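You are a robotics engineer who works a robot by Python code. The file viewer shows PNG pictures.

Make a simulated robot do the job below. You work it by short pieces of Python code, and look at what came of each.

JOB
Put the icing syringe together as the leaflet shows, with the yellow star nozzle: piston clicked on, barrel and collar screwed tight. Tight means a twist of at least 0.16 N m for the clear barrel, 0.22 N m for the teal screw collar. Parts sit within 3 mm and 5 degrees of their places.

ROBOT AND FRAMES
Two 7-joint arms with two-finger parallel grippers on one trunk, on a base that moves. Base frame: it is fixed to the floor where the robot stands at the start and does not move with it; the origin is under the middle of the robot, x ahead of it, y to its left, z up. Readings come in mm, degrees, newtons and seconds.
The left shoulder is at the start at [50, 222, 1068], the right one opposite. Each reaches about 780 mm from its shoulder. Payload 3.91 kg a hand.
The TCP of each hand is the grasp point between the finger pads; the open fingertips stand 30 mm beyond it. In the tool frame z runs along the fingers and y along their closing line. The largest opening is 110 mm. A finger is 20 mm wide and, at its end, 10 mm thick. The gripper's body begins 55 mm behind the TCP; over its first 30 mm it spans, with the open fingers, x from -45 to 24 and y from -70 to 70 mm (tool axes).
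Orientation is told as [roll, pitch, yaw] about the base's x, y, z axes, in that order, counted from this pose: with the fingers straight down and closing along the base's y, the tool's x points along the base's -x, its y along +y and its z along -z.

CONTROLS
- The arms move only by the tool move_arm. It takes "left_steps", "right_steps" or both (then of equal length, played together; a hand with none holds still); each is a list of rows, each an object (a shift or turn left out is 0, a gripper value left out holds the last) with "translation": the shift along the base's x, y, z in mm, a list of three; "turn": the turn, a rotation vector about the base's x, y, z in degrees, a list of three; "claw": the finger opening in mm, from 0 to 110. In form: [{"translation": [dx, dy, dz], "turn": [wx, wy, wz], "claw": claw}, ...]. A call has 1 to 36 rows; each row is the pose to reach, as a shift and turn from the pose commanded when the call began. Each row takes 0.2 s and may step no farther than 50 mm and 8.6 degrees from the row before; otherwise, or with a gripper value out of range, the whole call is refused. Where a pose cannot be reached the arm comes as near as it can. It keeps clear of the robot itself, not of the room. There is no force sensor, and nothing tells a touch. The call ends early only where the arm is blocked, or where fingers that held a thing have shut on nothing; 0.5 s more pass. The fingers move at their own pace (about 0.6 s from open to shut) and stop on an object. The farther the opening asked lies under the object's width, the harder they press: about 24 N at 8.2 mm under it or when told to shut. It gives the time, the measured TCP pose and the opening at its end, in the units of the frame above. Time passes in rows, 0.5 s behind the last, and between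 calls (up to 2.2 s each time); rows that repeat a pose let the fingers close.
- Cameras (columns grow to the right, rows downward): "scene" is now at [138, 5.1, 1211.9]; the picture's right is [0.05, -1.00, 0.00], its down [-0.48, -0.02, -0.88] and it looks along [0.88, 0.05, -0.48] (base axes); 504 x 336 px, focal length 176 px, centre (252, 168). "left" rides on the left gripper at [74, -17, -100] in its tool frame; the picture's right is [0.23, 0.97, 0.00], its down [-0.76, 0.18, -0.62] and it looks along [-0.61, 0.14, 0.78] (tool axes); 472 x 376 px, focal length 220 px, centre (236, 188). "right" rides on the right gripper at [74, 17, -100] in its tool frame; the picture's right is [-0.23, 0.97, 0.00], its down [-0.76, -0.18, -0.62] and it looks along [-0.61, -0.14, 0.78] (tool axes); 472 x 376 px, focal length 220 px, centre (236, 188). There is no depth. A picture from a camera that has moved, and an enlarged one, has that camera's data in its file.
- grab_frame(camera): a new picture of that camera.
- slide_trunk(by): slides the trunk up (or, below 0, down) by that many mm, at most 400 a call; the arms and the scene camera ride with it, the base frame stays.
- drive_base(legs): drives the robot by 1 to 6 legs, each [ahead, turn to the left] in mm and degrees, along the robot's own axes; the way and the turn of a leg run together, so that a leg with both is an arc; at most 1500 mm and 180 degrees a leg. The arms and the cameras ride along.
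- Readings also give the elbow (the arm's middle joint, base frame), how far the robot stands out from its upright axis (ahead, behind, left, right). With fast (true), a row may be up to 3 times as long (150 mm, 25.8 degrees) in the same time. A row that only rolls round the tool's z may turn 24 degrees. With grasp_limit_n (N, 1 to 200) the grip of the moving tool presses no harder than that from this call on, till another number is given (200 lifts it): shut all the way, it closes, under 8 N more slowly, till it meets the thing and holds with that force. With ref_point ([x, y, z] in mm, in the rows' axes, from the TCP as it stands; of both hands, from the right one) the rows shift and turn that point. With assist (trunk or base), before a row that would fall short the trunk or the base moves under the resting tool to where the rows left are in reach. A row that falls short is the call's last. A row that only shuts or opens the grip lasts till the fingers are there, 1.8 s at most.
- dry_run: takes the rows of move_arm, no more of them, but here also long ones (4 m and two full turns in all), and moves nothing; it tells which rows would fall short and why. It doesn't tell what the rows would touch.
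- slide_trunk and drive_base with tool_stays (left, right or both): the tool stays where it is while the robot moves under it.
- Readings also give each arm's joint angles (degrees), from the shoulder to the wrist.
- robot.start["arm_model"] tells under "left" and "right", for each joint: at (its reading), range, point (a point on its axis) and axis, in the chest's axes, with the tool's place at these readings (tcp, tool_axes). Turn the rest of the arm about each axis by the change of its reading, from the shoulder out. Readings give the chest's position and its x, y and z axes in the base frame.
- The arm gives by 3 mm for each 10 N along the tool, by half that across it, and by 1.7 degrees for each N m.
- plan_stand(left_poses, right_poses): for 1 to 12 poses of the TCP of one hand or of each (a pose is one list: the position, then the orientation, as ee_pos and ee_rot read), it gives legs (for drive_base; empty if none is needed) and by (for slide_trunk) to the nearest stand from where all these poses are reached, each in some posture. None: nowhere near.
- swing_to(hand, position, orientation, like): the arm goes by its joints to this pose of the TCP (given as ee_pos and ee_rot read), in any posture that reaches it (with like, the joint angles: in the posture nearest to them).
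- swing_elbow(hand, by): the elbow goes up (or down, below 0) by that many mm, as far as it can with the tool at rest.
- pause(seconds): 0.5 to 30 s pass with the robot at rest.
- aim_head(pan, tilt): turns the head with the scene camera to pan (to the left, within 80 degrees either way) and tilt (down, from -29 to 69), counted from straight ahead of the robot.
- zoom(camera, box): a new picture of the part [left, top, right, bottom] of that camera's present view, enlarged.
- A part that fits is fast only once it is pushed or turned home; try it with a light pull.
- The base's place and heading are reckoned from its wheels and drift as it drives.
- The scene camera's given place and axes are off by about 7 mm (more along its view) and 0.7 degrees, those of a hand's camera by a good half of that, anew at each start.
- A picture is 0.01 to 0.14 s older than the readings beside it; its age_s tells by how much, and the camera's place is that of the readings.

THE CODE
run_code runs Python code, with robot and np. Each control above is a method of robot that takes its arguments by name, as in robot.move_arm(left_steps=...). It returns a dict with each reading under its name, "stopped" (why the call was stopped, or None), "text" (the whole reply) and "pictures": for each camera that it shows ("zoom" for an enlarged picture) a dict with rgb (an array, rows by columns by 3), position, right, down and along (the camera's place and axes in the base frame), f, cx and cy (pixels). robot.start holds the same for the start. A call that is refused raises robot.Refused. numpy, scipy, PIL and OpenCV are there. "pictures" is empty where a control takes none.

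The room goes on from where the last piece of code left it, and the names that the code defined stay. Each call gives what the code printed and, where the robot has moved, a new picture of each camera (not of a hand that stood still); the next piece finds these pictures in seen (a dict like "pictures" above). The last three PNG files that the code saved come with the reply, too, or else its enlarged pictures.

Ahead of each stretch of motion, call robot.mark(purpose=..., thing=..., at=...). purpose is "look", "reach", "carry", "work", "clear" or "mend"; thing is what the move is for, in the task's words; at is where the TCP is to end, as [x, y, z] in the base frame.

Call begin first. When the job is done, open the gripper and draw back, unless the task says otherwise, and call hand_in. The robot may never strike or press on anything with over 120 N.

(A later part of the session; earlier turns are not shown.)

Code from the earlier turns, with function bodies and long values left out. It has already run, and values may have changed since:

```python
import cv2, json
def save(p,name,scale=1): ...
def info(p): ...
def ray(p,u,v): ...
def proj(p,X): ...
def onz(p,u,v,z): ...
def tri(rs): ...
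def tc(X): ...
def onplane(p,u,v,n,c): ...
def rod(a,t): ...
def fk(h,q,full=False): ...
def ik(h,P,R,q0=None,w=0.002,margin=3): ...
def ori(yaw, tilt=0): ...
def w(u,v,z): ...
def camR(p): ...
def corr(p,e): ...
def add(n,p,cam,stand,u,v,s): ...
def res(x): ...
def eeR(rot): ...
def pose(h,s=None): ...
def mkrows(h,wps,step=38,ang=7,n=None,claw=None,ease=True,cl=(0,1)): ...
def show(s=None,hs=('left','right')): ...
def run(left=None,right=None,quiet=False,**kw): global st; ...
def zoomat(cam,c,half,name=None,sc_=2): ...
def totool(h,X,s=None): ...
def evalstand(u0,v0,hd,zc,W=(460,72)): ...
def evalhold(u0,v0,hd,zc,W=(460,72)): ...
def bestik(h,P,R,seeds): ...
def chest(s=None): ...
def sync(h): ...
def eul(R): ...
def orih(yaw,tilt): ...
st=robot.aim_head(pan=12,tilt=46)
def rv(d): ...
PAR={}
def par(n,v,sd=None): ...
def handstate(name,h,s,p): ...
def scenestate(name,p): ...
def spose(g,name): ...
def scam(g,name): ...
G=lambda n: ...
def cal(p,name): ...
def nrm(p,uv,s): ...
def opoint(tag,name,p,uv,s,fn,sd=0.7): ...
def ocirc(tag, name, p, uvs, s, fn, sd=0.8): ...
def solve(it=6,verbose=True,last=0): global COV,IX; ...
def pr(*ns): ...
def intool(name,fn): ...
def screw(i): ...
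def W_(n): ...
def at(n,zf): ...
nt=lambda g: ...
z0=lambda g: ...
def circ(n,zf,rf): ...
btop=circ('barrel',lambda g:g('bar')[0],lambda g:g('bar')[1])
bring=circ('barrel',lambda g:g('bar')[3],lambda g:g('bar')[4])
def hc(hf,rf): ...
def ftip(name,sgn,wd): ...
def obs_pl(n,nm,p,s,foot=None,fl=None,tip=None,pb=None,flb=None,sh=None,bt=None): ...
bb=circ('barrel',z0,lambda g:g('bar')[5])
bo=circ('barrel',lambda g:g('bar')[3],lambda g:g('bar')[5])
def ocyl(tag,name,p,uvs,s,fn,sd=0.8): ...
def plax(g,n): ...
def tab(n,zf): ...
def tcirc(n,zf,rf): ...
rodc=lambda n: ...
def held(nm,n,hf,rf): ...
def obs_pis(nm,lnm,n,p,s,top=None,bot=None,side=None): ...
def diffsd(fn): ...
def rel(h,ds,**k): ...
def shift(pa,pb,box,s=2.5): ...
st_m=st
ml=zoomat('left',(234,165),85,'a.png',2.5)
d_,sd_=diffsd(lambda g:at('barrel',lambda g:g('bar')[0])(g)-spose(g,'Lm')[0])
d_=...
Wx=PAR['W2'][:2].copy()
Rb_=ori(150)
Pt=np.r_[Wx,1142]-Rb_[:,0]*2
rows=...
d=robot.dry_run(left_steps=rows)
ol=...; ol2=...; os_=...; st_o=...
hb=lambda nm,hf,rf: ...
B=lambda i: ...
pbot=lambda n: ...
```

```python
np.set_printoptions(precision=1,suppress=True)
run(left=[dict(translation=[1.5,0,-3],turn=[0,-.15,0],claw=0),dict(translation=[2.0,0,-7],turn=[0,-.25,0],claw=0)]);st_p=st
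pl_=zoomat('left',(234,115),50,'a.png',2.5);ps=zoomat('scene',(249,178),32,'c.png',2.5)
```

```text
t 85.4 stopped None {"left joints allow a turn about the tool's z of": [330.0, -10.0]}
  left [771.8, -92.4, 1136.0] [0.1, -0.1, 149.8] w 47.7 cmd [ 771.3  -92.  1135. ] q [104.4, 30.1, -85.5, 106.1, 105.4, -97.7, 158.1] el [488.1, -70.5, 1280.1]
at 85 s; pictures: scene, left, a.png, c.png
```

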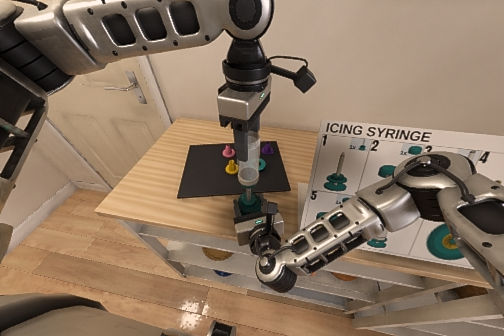

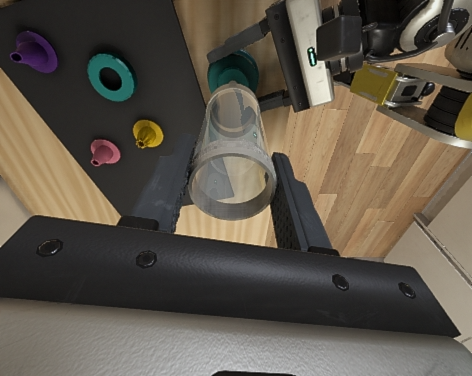

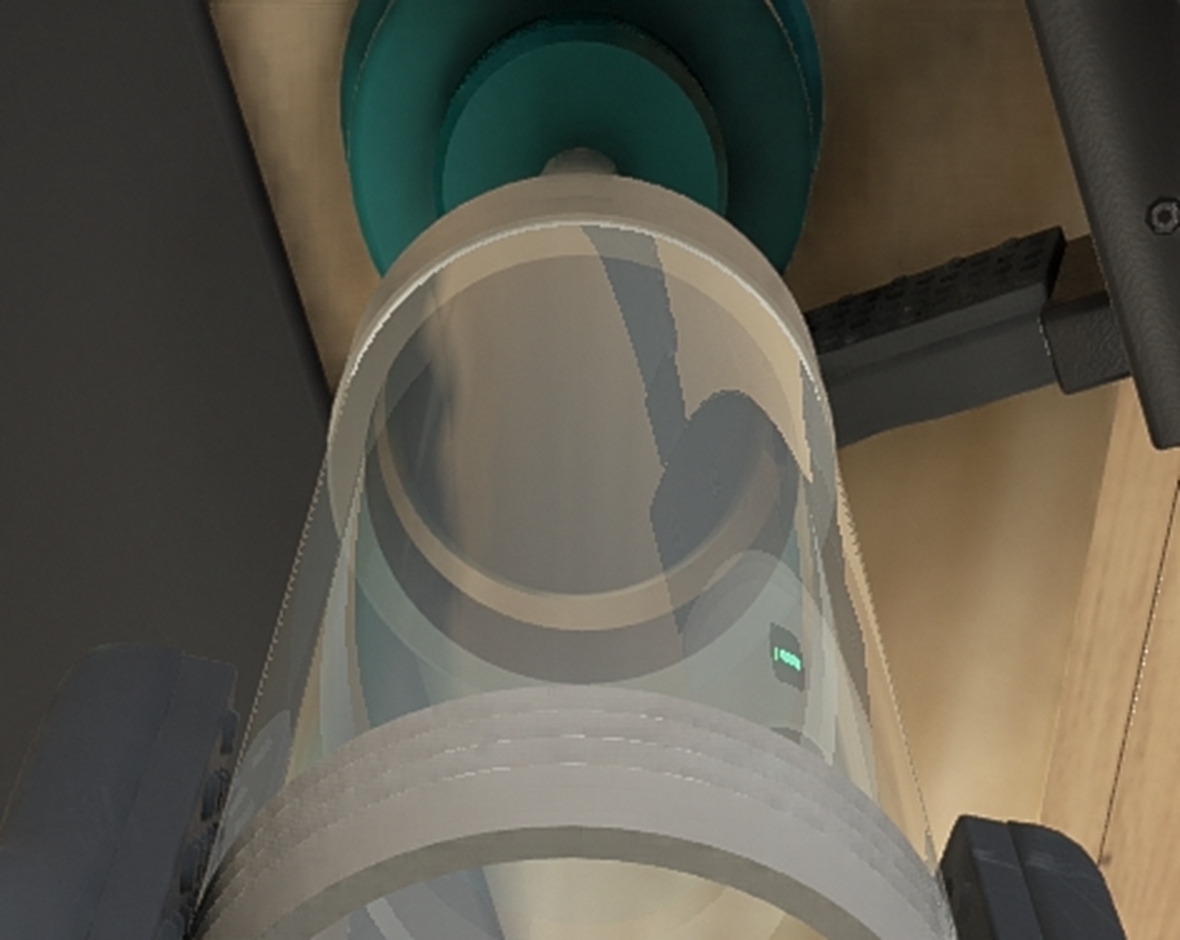

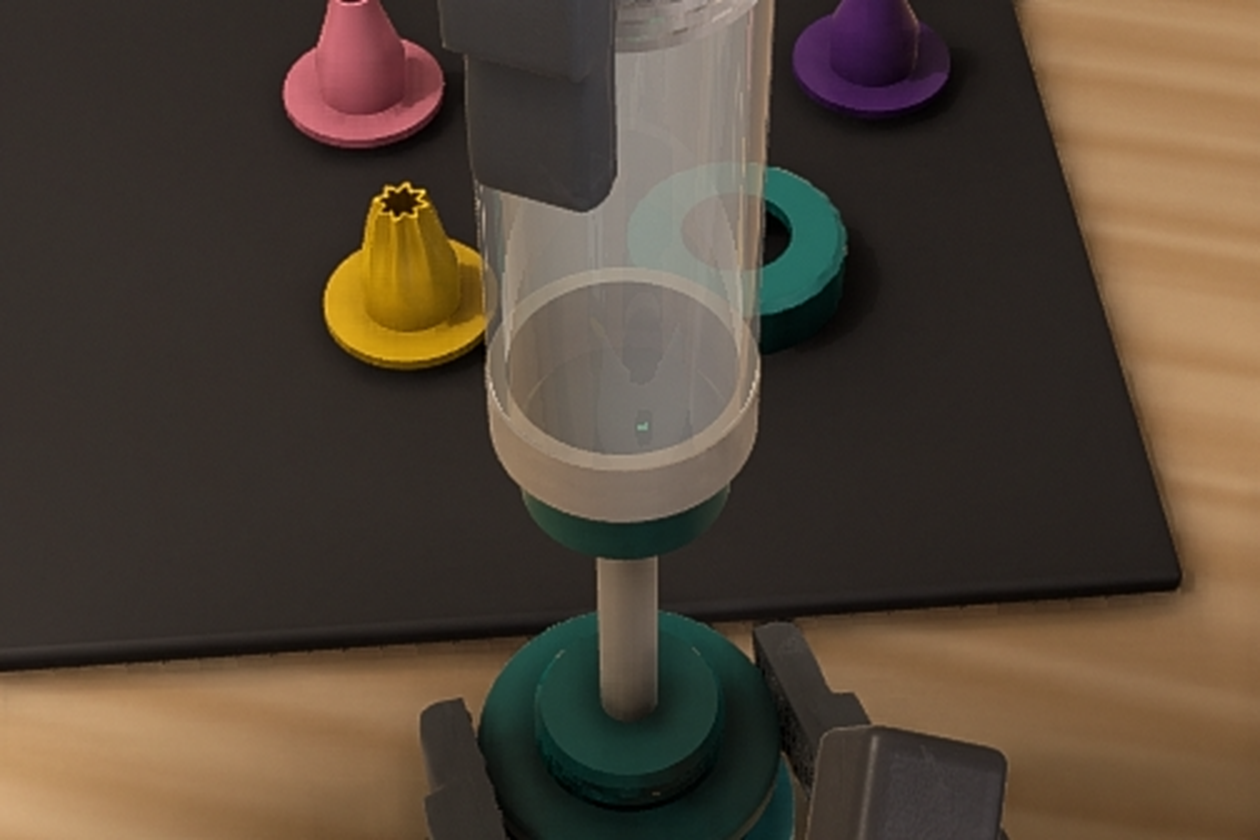

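```python
run(left=rel('left',[(.3,0,z) for z in(-4,-10,-20,-36,-54,-72,-84,-91,-95)],claw=0));st_q=st
def look3():
    return zoomat('left',(234,165),85,'a.png',2),zoomat('right',(225,115),115,'b.png',2.5),zoomat('scene',(249,188),32,'c.png',2.5)
ql,qr,qs=look3();print(ql['position']);show(hs=['right'])
```

```text
t 87.7 stopped None {"left joints allow a turn about the tool's z of": [330.0, -10.0]}
  left [770.6, -91.8, 1040.2] [0.1, -0.1, 149.8] w 47.7 cmd [ 771.6  -92.  1040. ] q [95.3, 31.0, -93.0, 110.0, 94.2, -88.2, 159.4] el [484.1, -65.6, 1242.8]
[ 843.7 -115.8 1139.4]
t 87.7 stopped None {"left joints allow a turn about the tool's z of": [330.0, -10.0]}
  right [773.8, -106.3, 916.9] [0.1, 72.2, -83.0] w 64.2 cmd [ 772.6 -106.9  917.4] q [76.6, 2.6, -131.2, 112.1, -14.0, -85.9, -58.8] el [1034.5, -245.8, 1133.5]
at 88 s; pictures: scene, left, a.png, b.png, c.png
```

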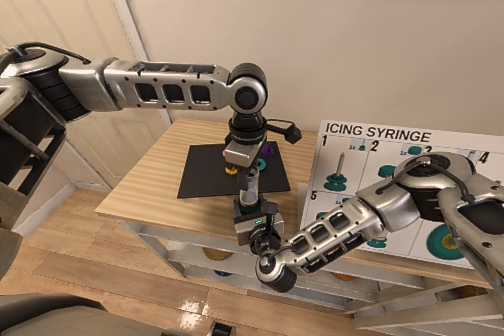

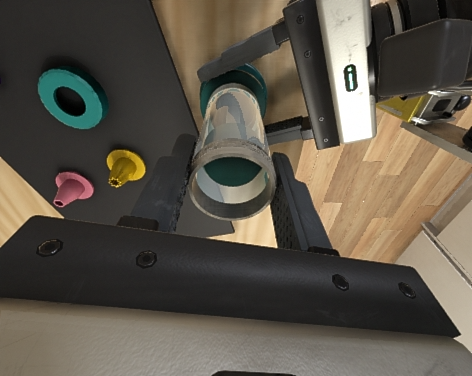

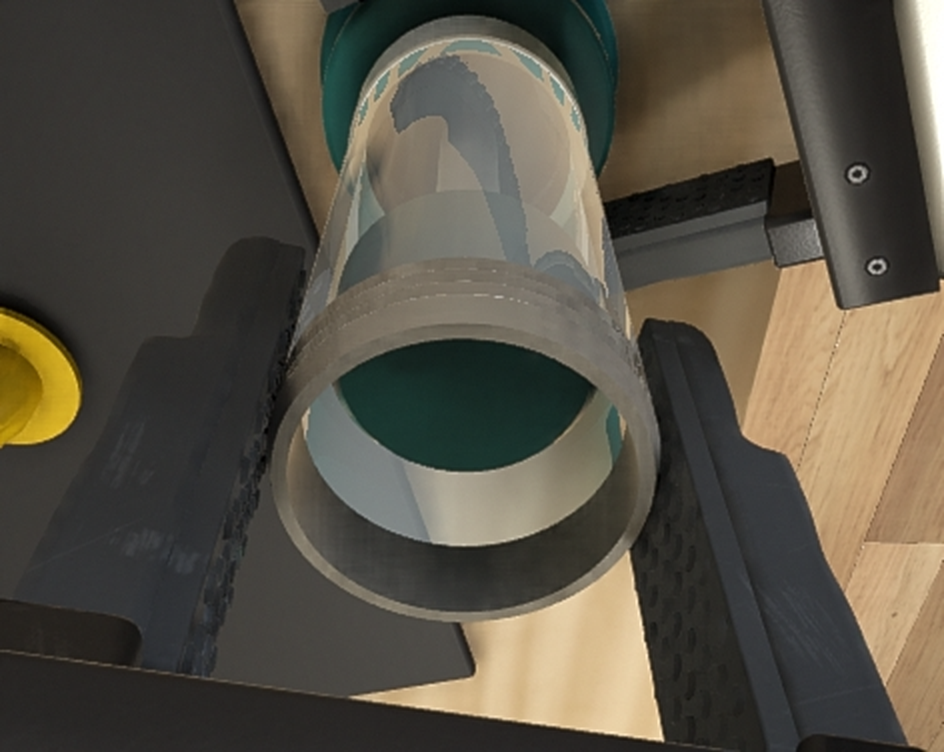

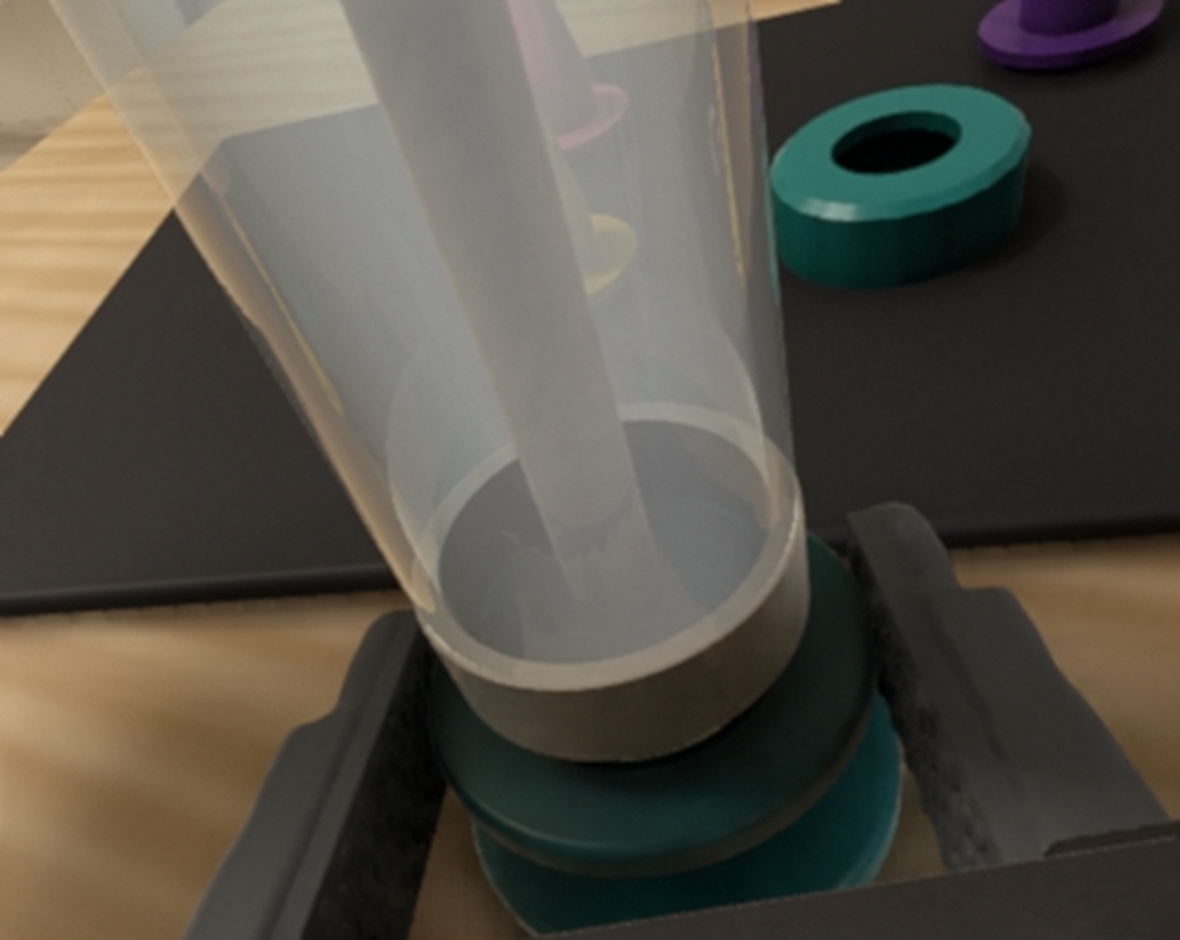

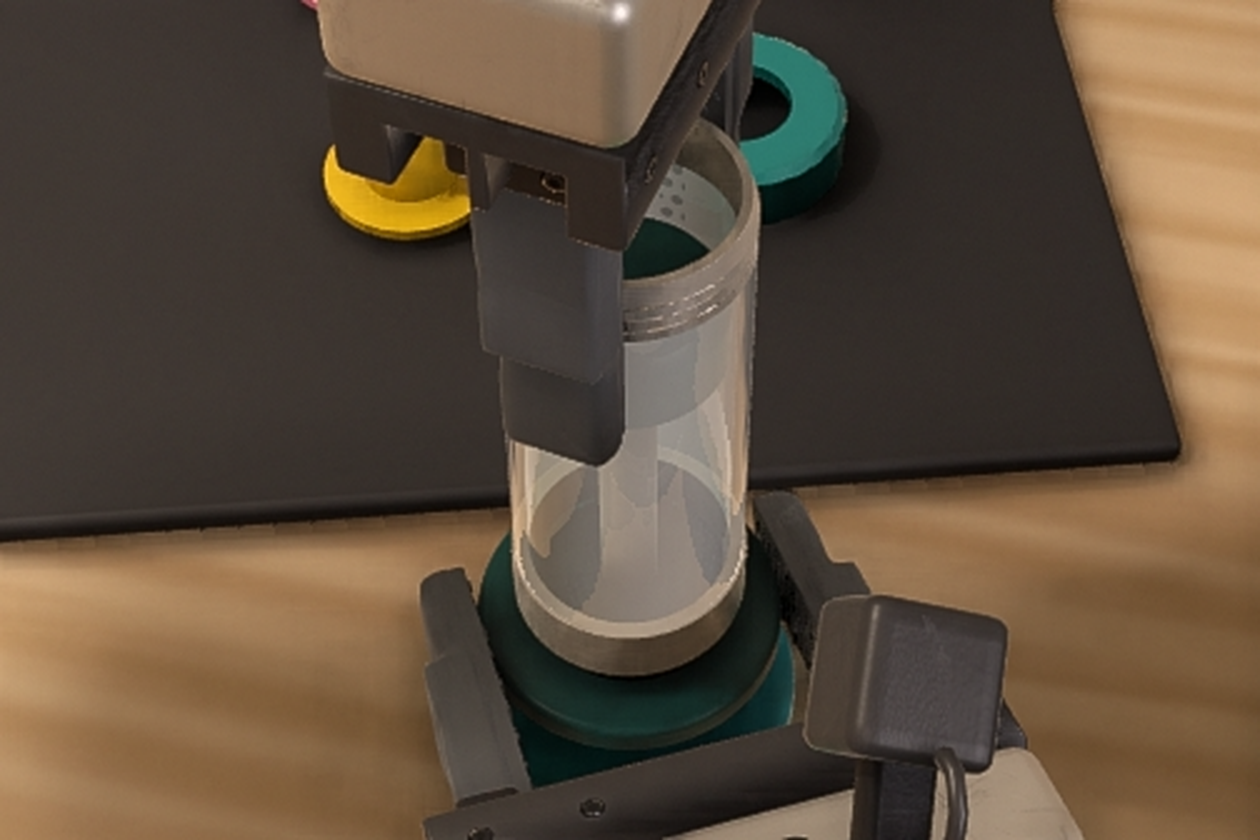

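```python
def gap(p):
    q=cal(p,'Re');g=cv2.GaussianBlur(p['rgb'][...,0].astype(np.float32),(0,0),.8)
    c0=np.r_[PAR['W2'][:2],PAR['ztab'][0]+PAR['plu'][2]];d=q['position']-c0;a0=np.arctan2(d[1],d[0])
    th=a0+np.radians(np.linspace(-45,45,31));hs_=np.arange(-4,16,.05);sc_=[]
    for h in hs_:
        v=[]
        for dz in(.6,-.6):
            uv=proj(q,c0+np.c_[24.44*np.cos(th),24.44*np.sin(th),np.full(31,h+dz)])-.5
            v.append(cv2.remap(g,uv[None,:,0].astype(np.float32),uv[None,:,1].astype(np.float32),cv2.INTER_LINEAR).mean())
        sc_.append(np.log(v[0]+15)-np.log(v[1]+15))
    return round(float(hs_[np.argmax(sc_)]),2)
print('gap',gap(qr))
run(left=rel('left',[(0,0,-3),(0,0,-5.5)],claw=0));st_r=st
rl_,rr_,rs=look3();print(rl_['position'],'gap',gap(rr_))
```

```text
gap 8.45
t 88.3 stopped None {"left joints allow a turn about the tool's z of": [330.0, -10.0]}
  left [770.5, -91.7, 1040.1] [0.1, -0.1, 149.8] w 47.7 cmd [ 771.6  -92.  1034.5] q [95.2, 31.1, -93.0, 109.9, 94.2, -88.2, 159.1] el [484.2, -63.6, 1237.8]
[ 843.5 -115.7 1139.4] gap 8.45
at 88 s; pictures: scene, a.png, b.png, c.png
```

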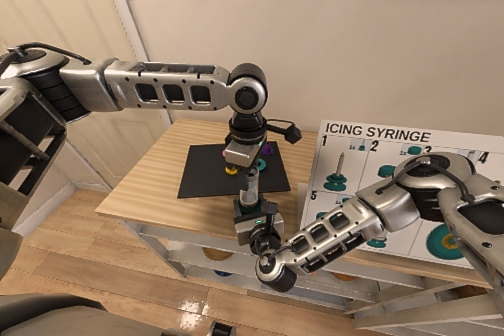

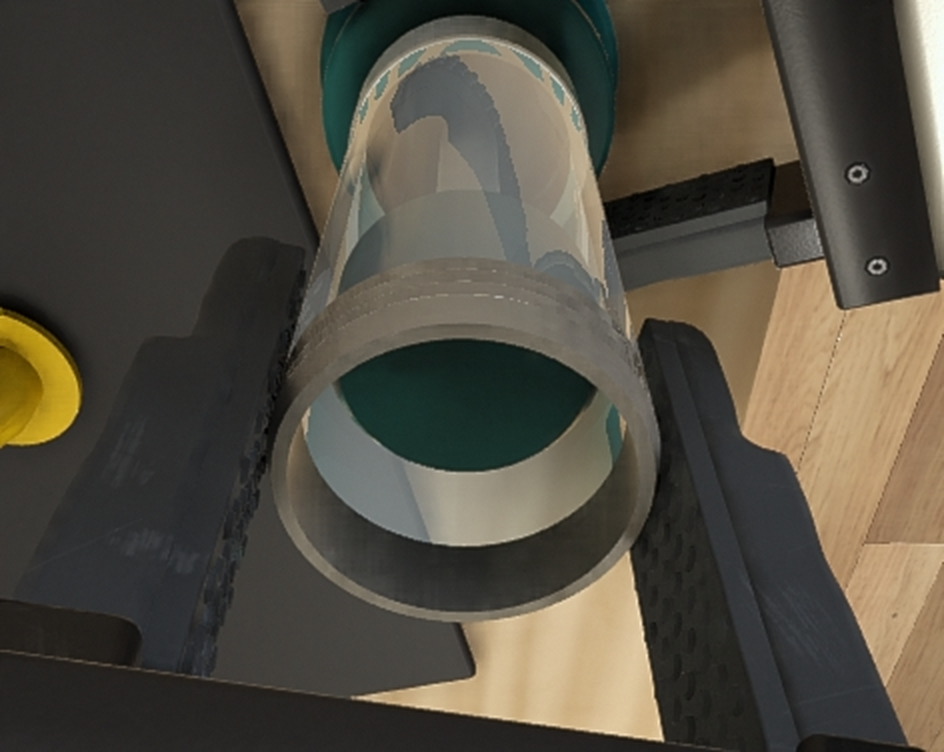

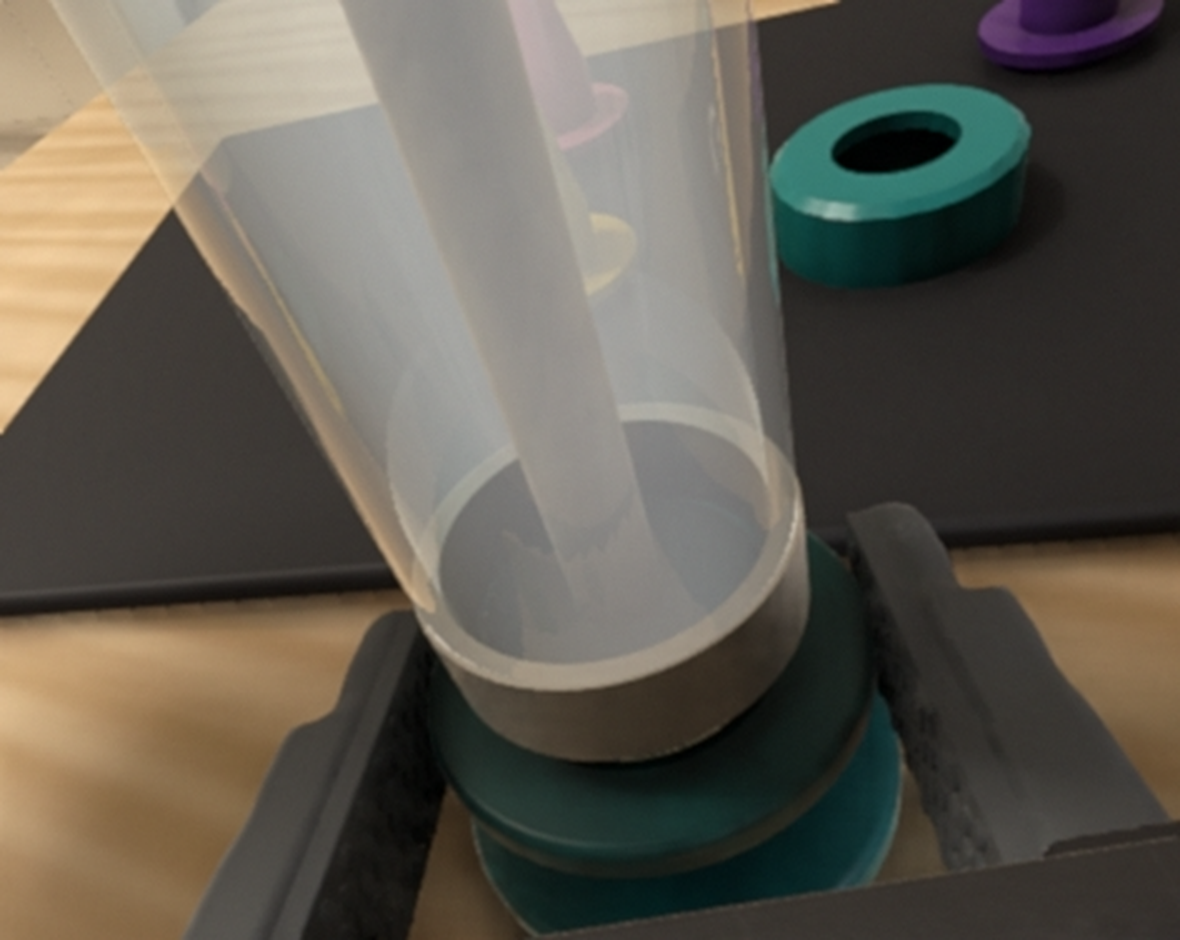

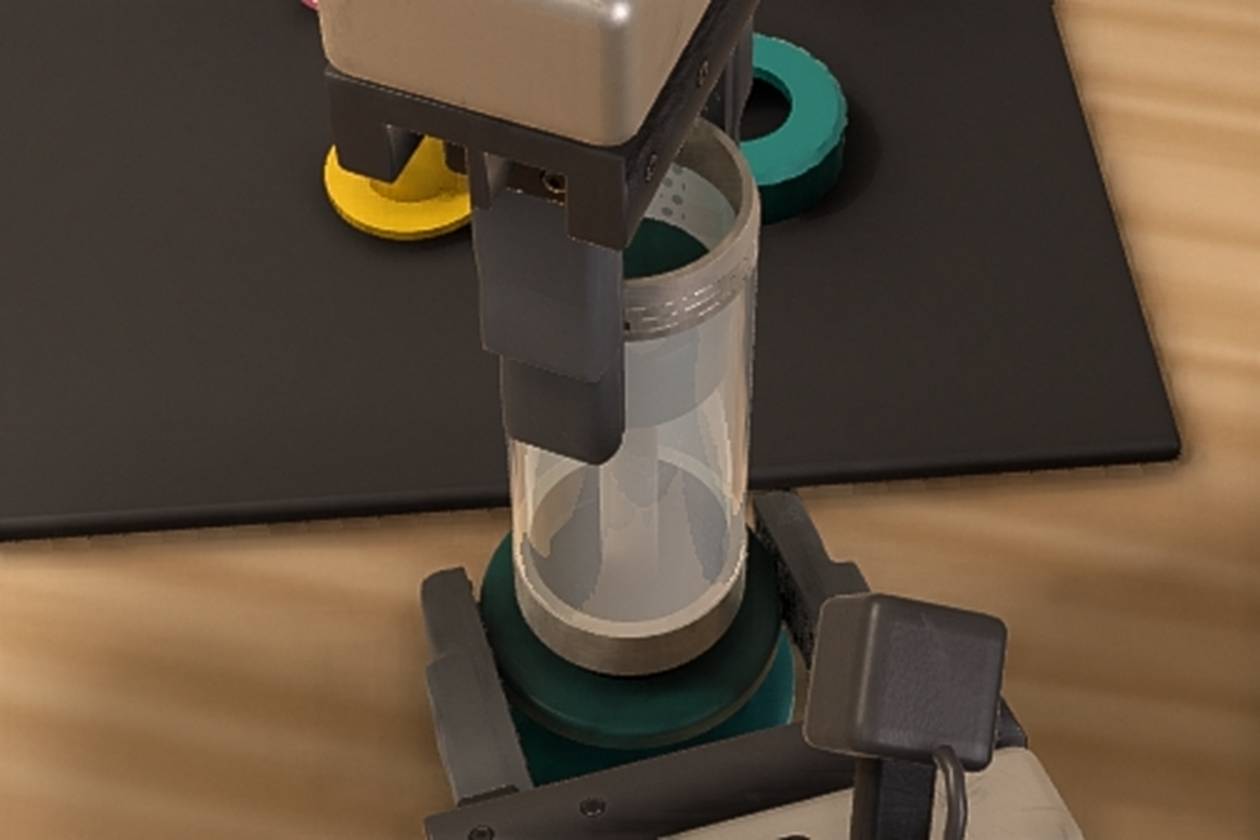

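```python
def screwrows(deg,dz,rate=18,claw=0,dxy=(0,0)):
    n=int(np.ceil(abs(deg)/rate+1));wt=np.ones(n)
    if n>2: wt[0]=wt[-1]=.5
    return [dict(translation=[dxy[0]*a,dxy[1]*a,dz*a],turn=[0,0,-deg*a],claw=claw) for a in (np.cumsum(wt)/wt.sum()).tolist()]
def rref(): return [zoomat('right',(300,45),32),zoomat('right',(430,110),32),zoomat('right',(70,130),32)]
def rshift(A,Bq): return [shift(a,b,(200,160,980,780))[0] for a,b in zip(A,Bq)]
ref0=rref()
robot.mark(purpose='work',thing='clear barrel',at=[771,-92,1031])
rows=screwrows(120,0)
for r_ in rows: r_['translation']=[0,0,2.0]
run(left=rel('left',[(0,0,2.0)],claw=0)+rows)
sl,sr,ss=look3();print(sl['position'],'gap',gap(sr),rshift(ref0,rref()));show(hs=['right'])
```

```text
t 90.5 stopped None {"left joints allow a turn about the tool's z of": [210.0, -130.0]}
  left [771.3, -92.4, 1039.2] [-0.2, 0.4, 30.2] w 47.7 cmd [ 771.6  -92.  1036.5] q [92.8, 31.0, -90.2, 109.6, 93.1, -90.5, 39.6] el [486.4, -62.3, 1225.5]
[ 716.9 -144.9 1139.2] gap 7.9 [[-2.15, 0.23], [-2.66, 0.13], [-1.84, 1.45]]
t 90.5 stopped None {"left joints allow a turn about the tool's z of": [210.0, -130.0]}
  right [773.9, -106.2, 916.9] [0.1, 72.1, -82.9] w 64.2 cmd [ 772.6 -106.9  917.4] q [76.7, 2.6, -131.1, 112.1, -13.8, -85.9, -58.9] el [1032.1, -247.6, 1130.6]
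at 90 s; pictures: scene, left, a.png, b.png, c.png
```

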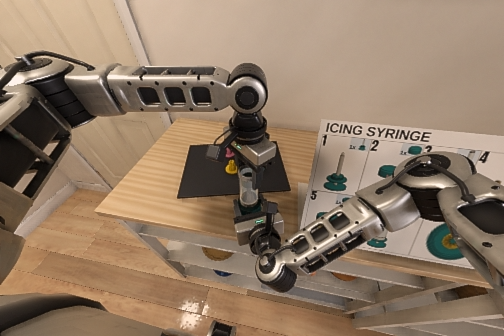

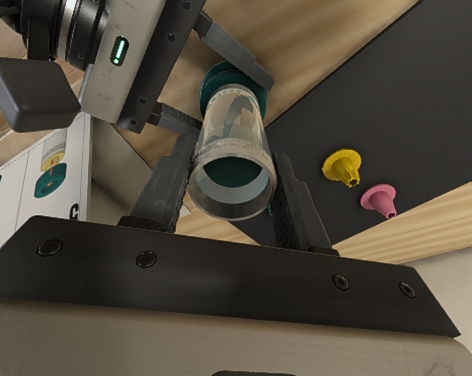

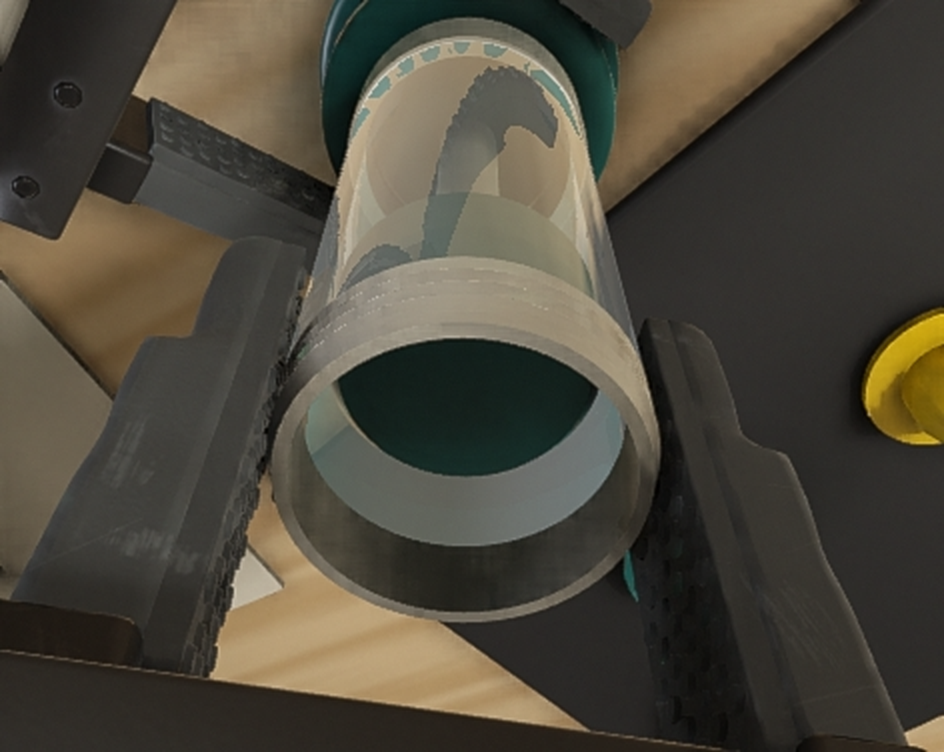

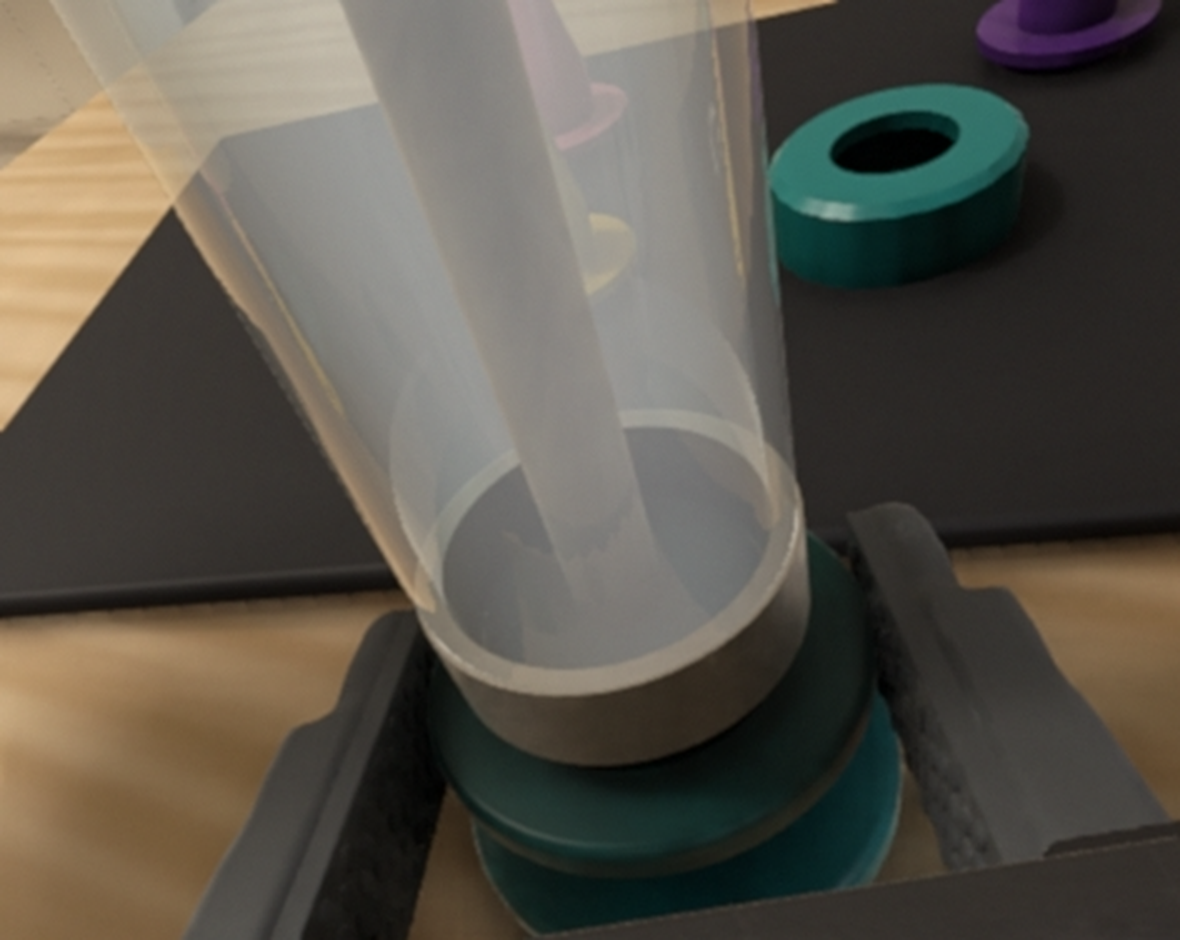

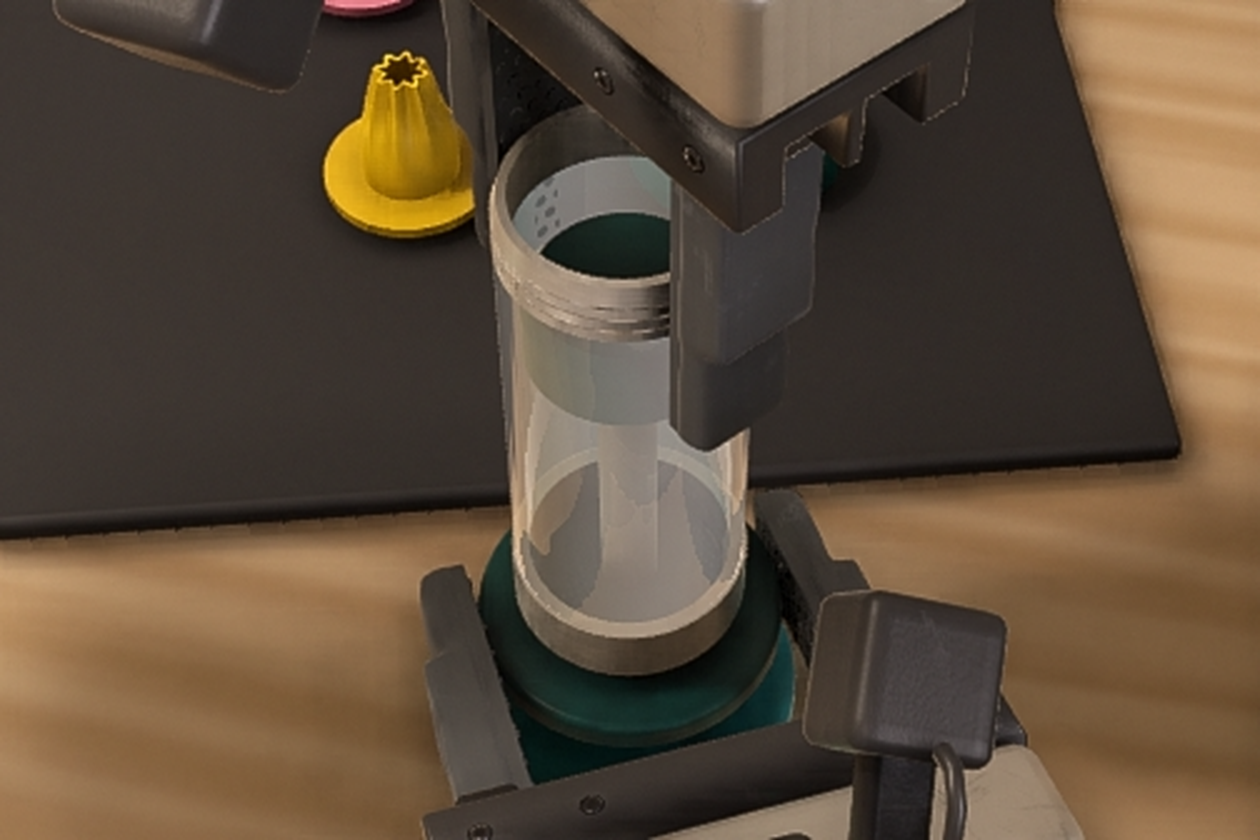

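```python
def dorun(rows,**k):
    try: return run(left=rows,**k)
    except robot.Refused as e:
        print('refused',e);raise
rows=screwrows(200,-1.0,rate=20)
try: run(left=rows)
except robot.Refused as e:
    print('refused',e)
    run(left=screwrows(200,0,rate=20))
sl,sr,ss=look3();print(sl['position'],'gap',gap(sr),rshift(ref0,rref()));show(hs=['right']);print(st['chest position'])
```

```text
t 93.0 stopped None {"left joints allow a turn about the tool's z of": [10.0, -330.0]}
  left [771.4, -91.2, 1037.6] [0.1, 0.1, -170.1] w 47.7 cmd [ 771.6  -92.  1035.5] q [91.0, 31.2, -88.4, 110.0, 91.6, -91.5, -160.6] el [484.0, -64.2, 1217.5]
[ 840.9  -63.2 1136.7] gap 6.2 [[-1.75, 0.44], [-2.16, 0.73], [-1.68, 1.37]]
t 93.0 stopped None {"left joints allow a turn about the tool's z of": [10.0, -330.0]}
  right [773.8, -106.1, 916.9] [0.2, 72.3, -82.7] w 64.2 cmd [ 772.6 -106.9  917.4] q [77.0, 2.4, -131.2, 112.2, -13.6, -85.9, -58.7] el [1034.3, -245.4, 1134.6]
[708.3, -485.6, 1212.9]
at 93 s; pictures: scene, left, a.png, b.png, c.png
```

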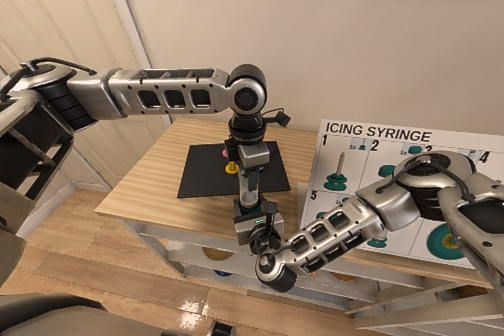

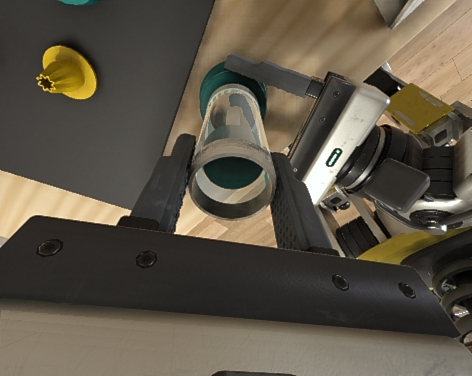

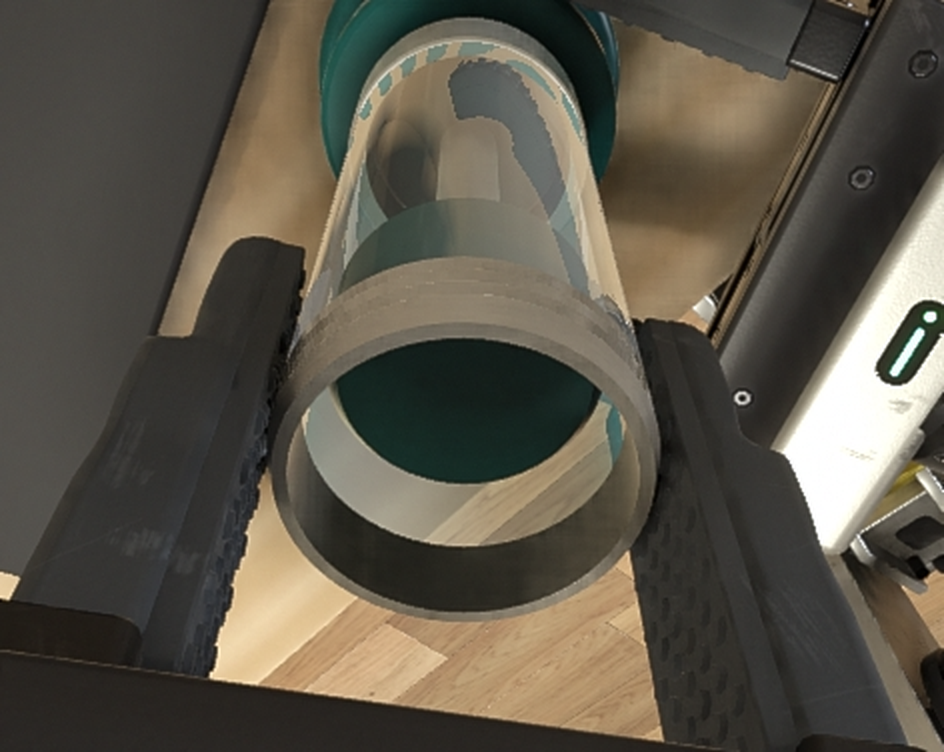

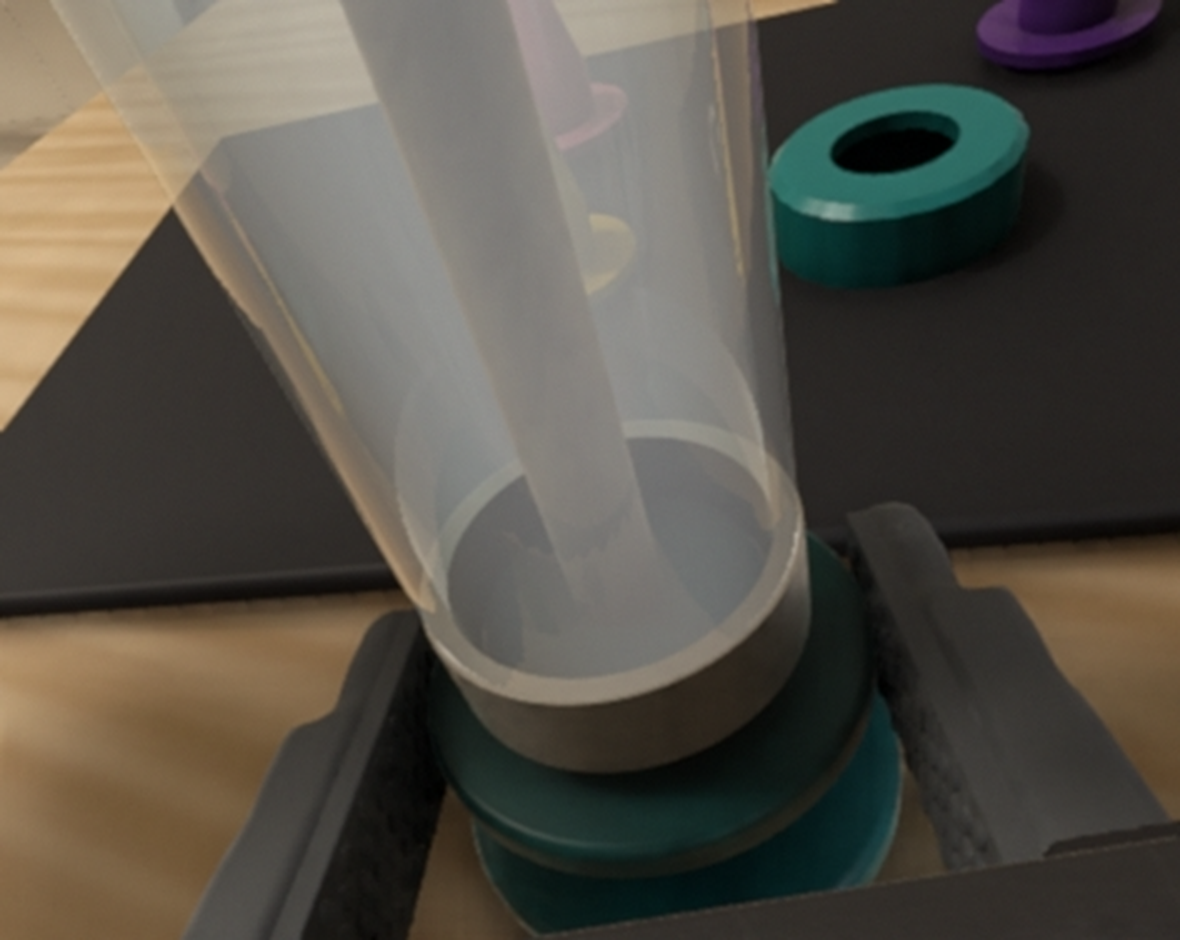

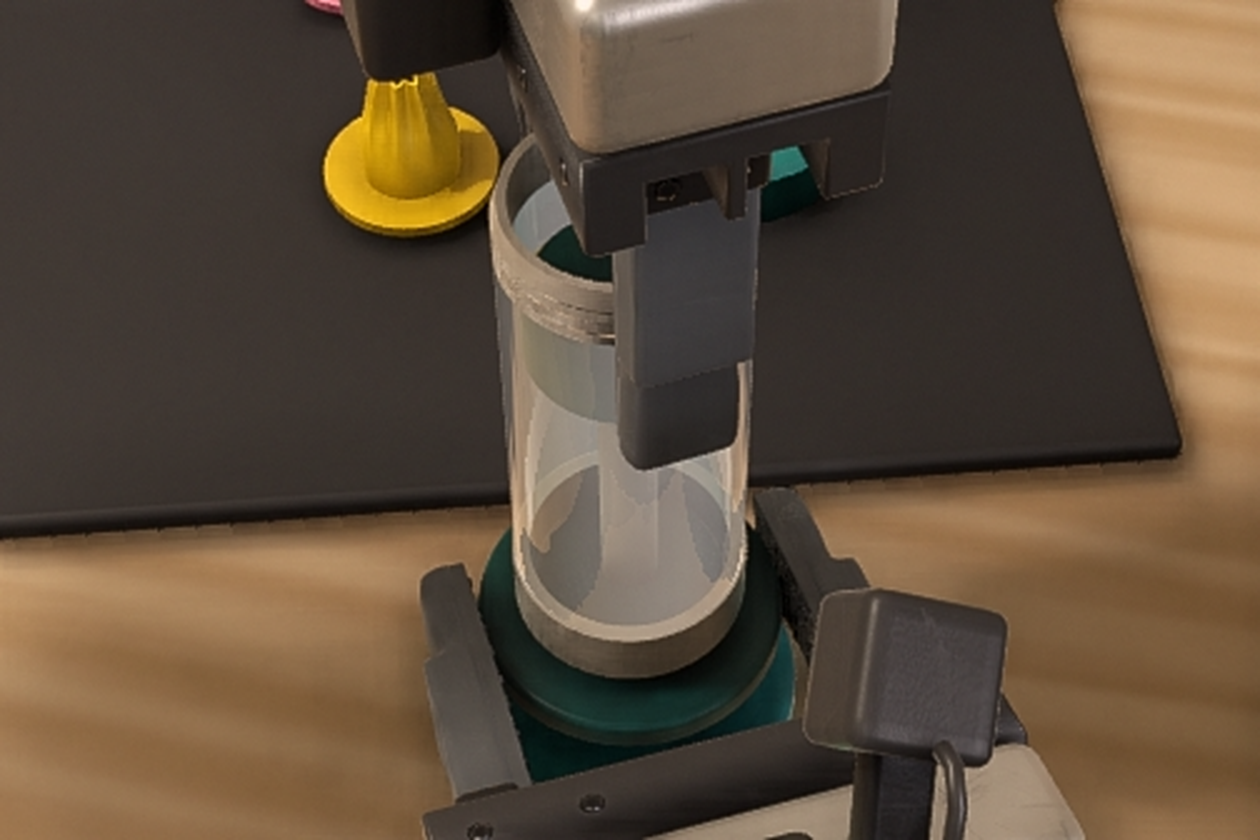

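```python
def rewind(deg,op):
    rows=[{'claw':op}]+screwrows(-deg,0,rate=23,claw=op);rows.append(dict(rows[-1],claw=0))
    return run(left=rows)
rewind(320,62)
ref1=rref()
run(left=screwrows(320,-2.9,rate=20))
sl,sr,ss=look3();print(sl['position'],'gap',gap(sr),rshift(ref0,ref1),rshift(ref1,rref()));show(hs=['right']);print(st['chest position'])
```

```text
t 97.7 stopped None {"left joints allow a turn about the tool's z of": [330.0, -10.0]}
  left [771.5, -91.0, 1036.3] [0.0, 0.1, 150.2] w 47.5 cmd [ 771.6  -92.  1035.5] q [94.2, 31.1, -92.3, 110.1, 93.3, -88.6, 159.8] el [486.3, -66.4, 1229.5]
t 101.5 stopped None {"left joints allow a turn about the tool's z of": [10.0, -330.0]}
  left [771.4, -93.2, 1032.0] [0.0, 0.2, -170.2] w 47.5 cmd [ 771.6  -92.  1032.6] q [89.9, 31.4, -88.4, 110.3, 90.4, -91.3, -160.4] el [482.1, -64.1, 1214.2]
[ 839.9  -63.2 1132.4] gap 3.7 [[-0.53, 1.99], [-1.18, 1.91], [-0.05, 1.24]] [[0.25, 0.38], [-0.16, 1.54], [-2.2, -0.02]]
t 101.5 stopped None {"left joints allow a turn about the tool's z of": [10.0, -330.0]}
  right [773.7, -106.0, 916.9] [0.6, 72.2, -82.6] w 64.2 cmd [ 772.6 -106.9  917.4] q [76.7, 2.3, -131.4, 111.8, -13.9, -85.9, -58.6] el [1033.6, -248.9, 1135.7]
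[709.3, -484.8, 1214.8]
at 101 s; pictures: scene, left, a.png, b.png, c.png
```

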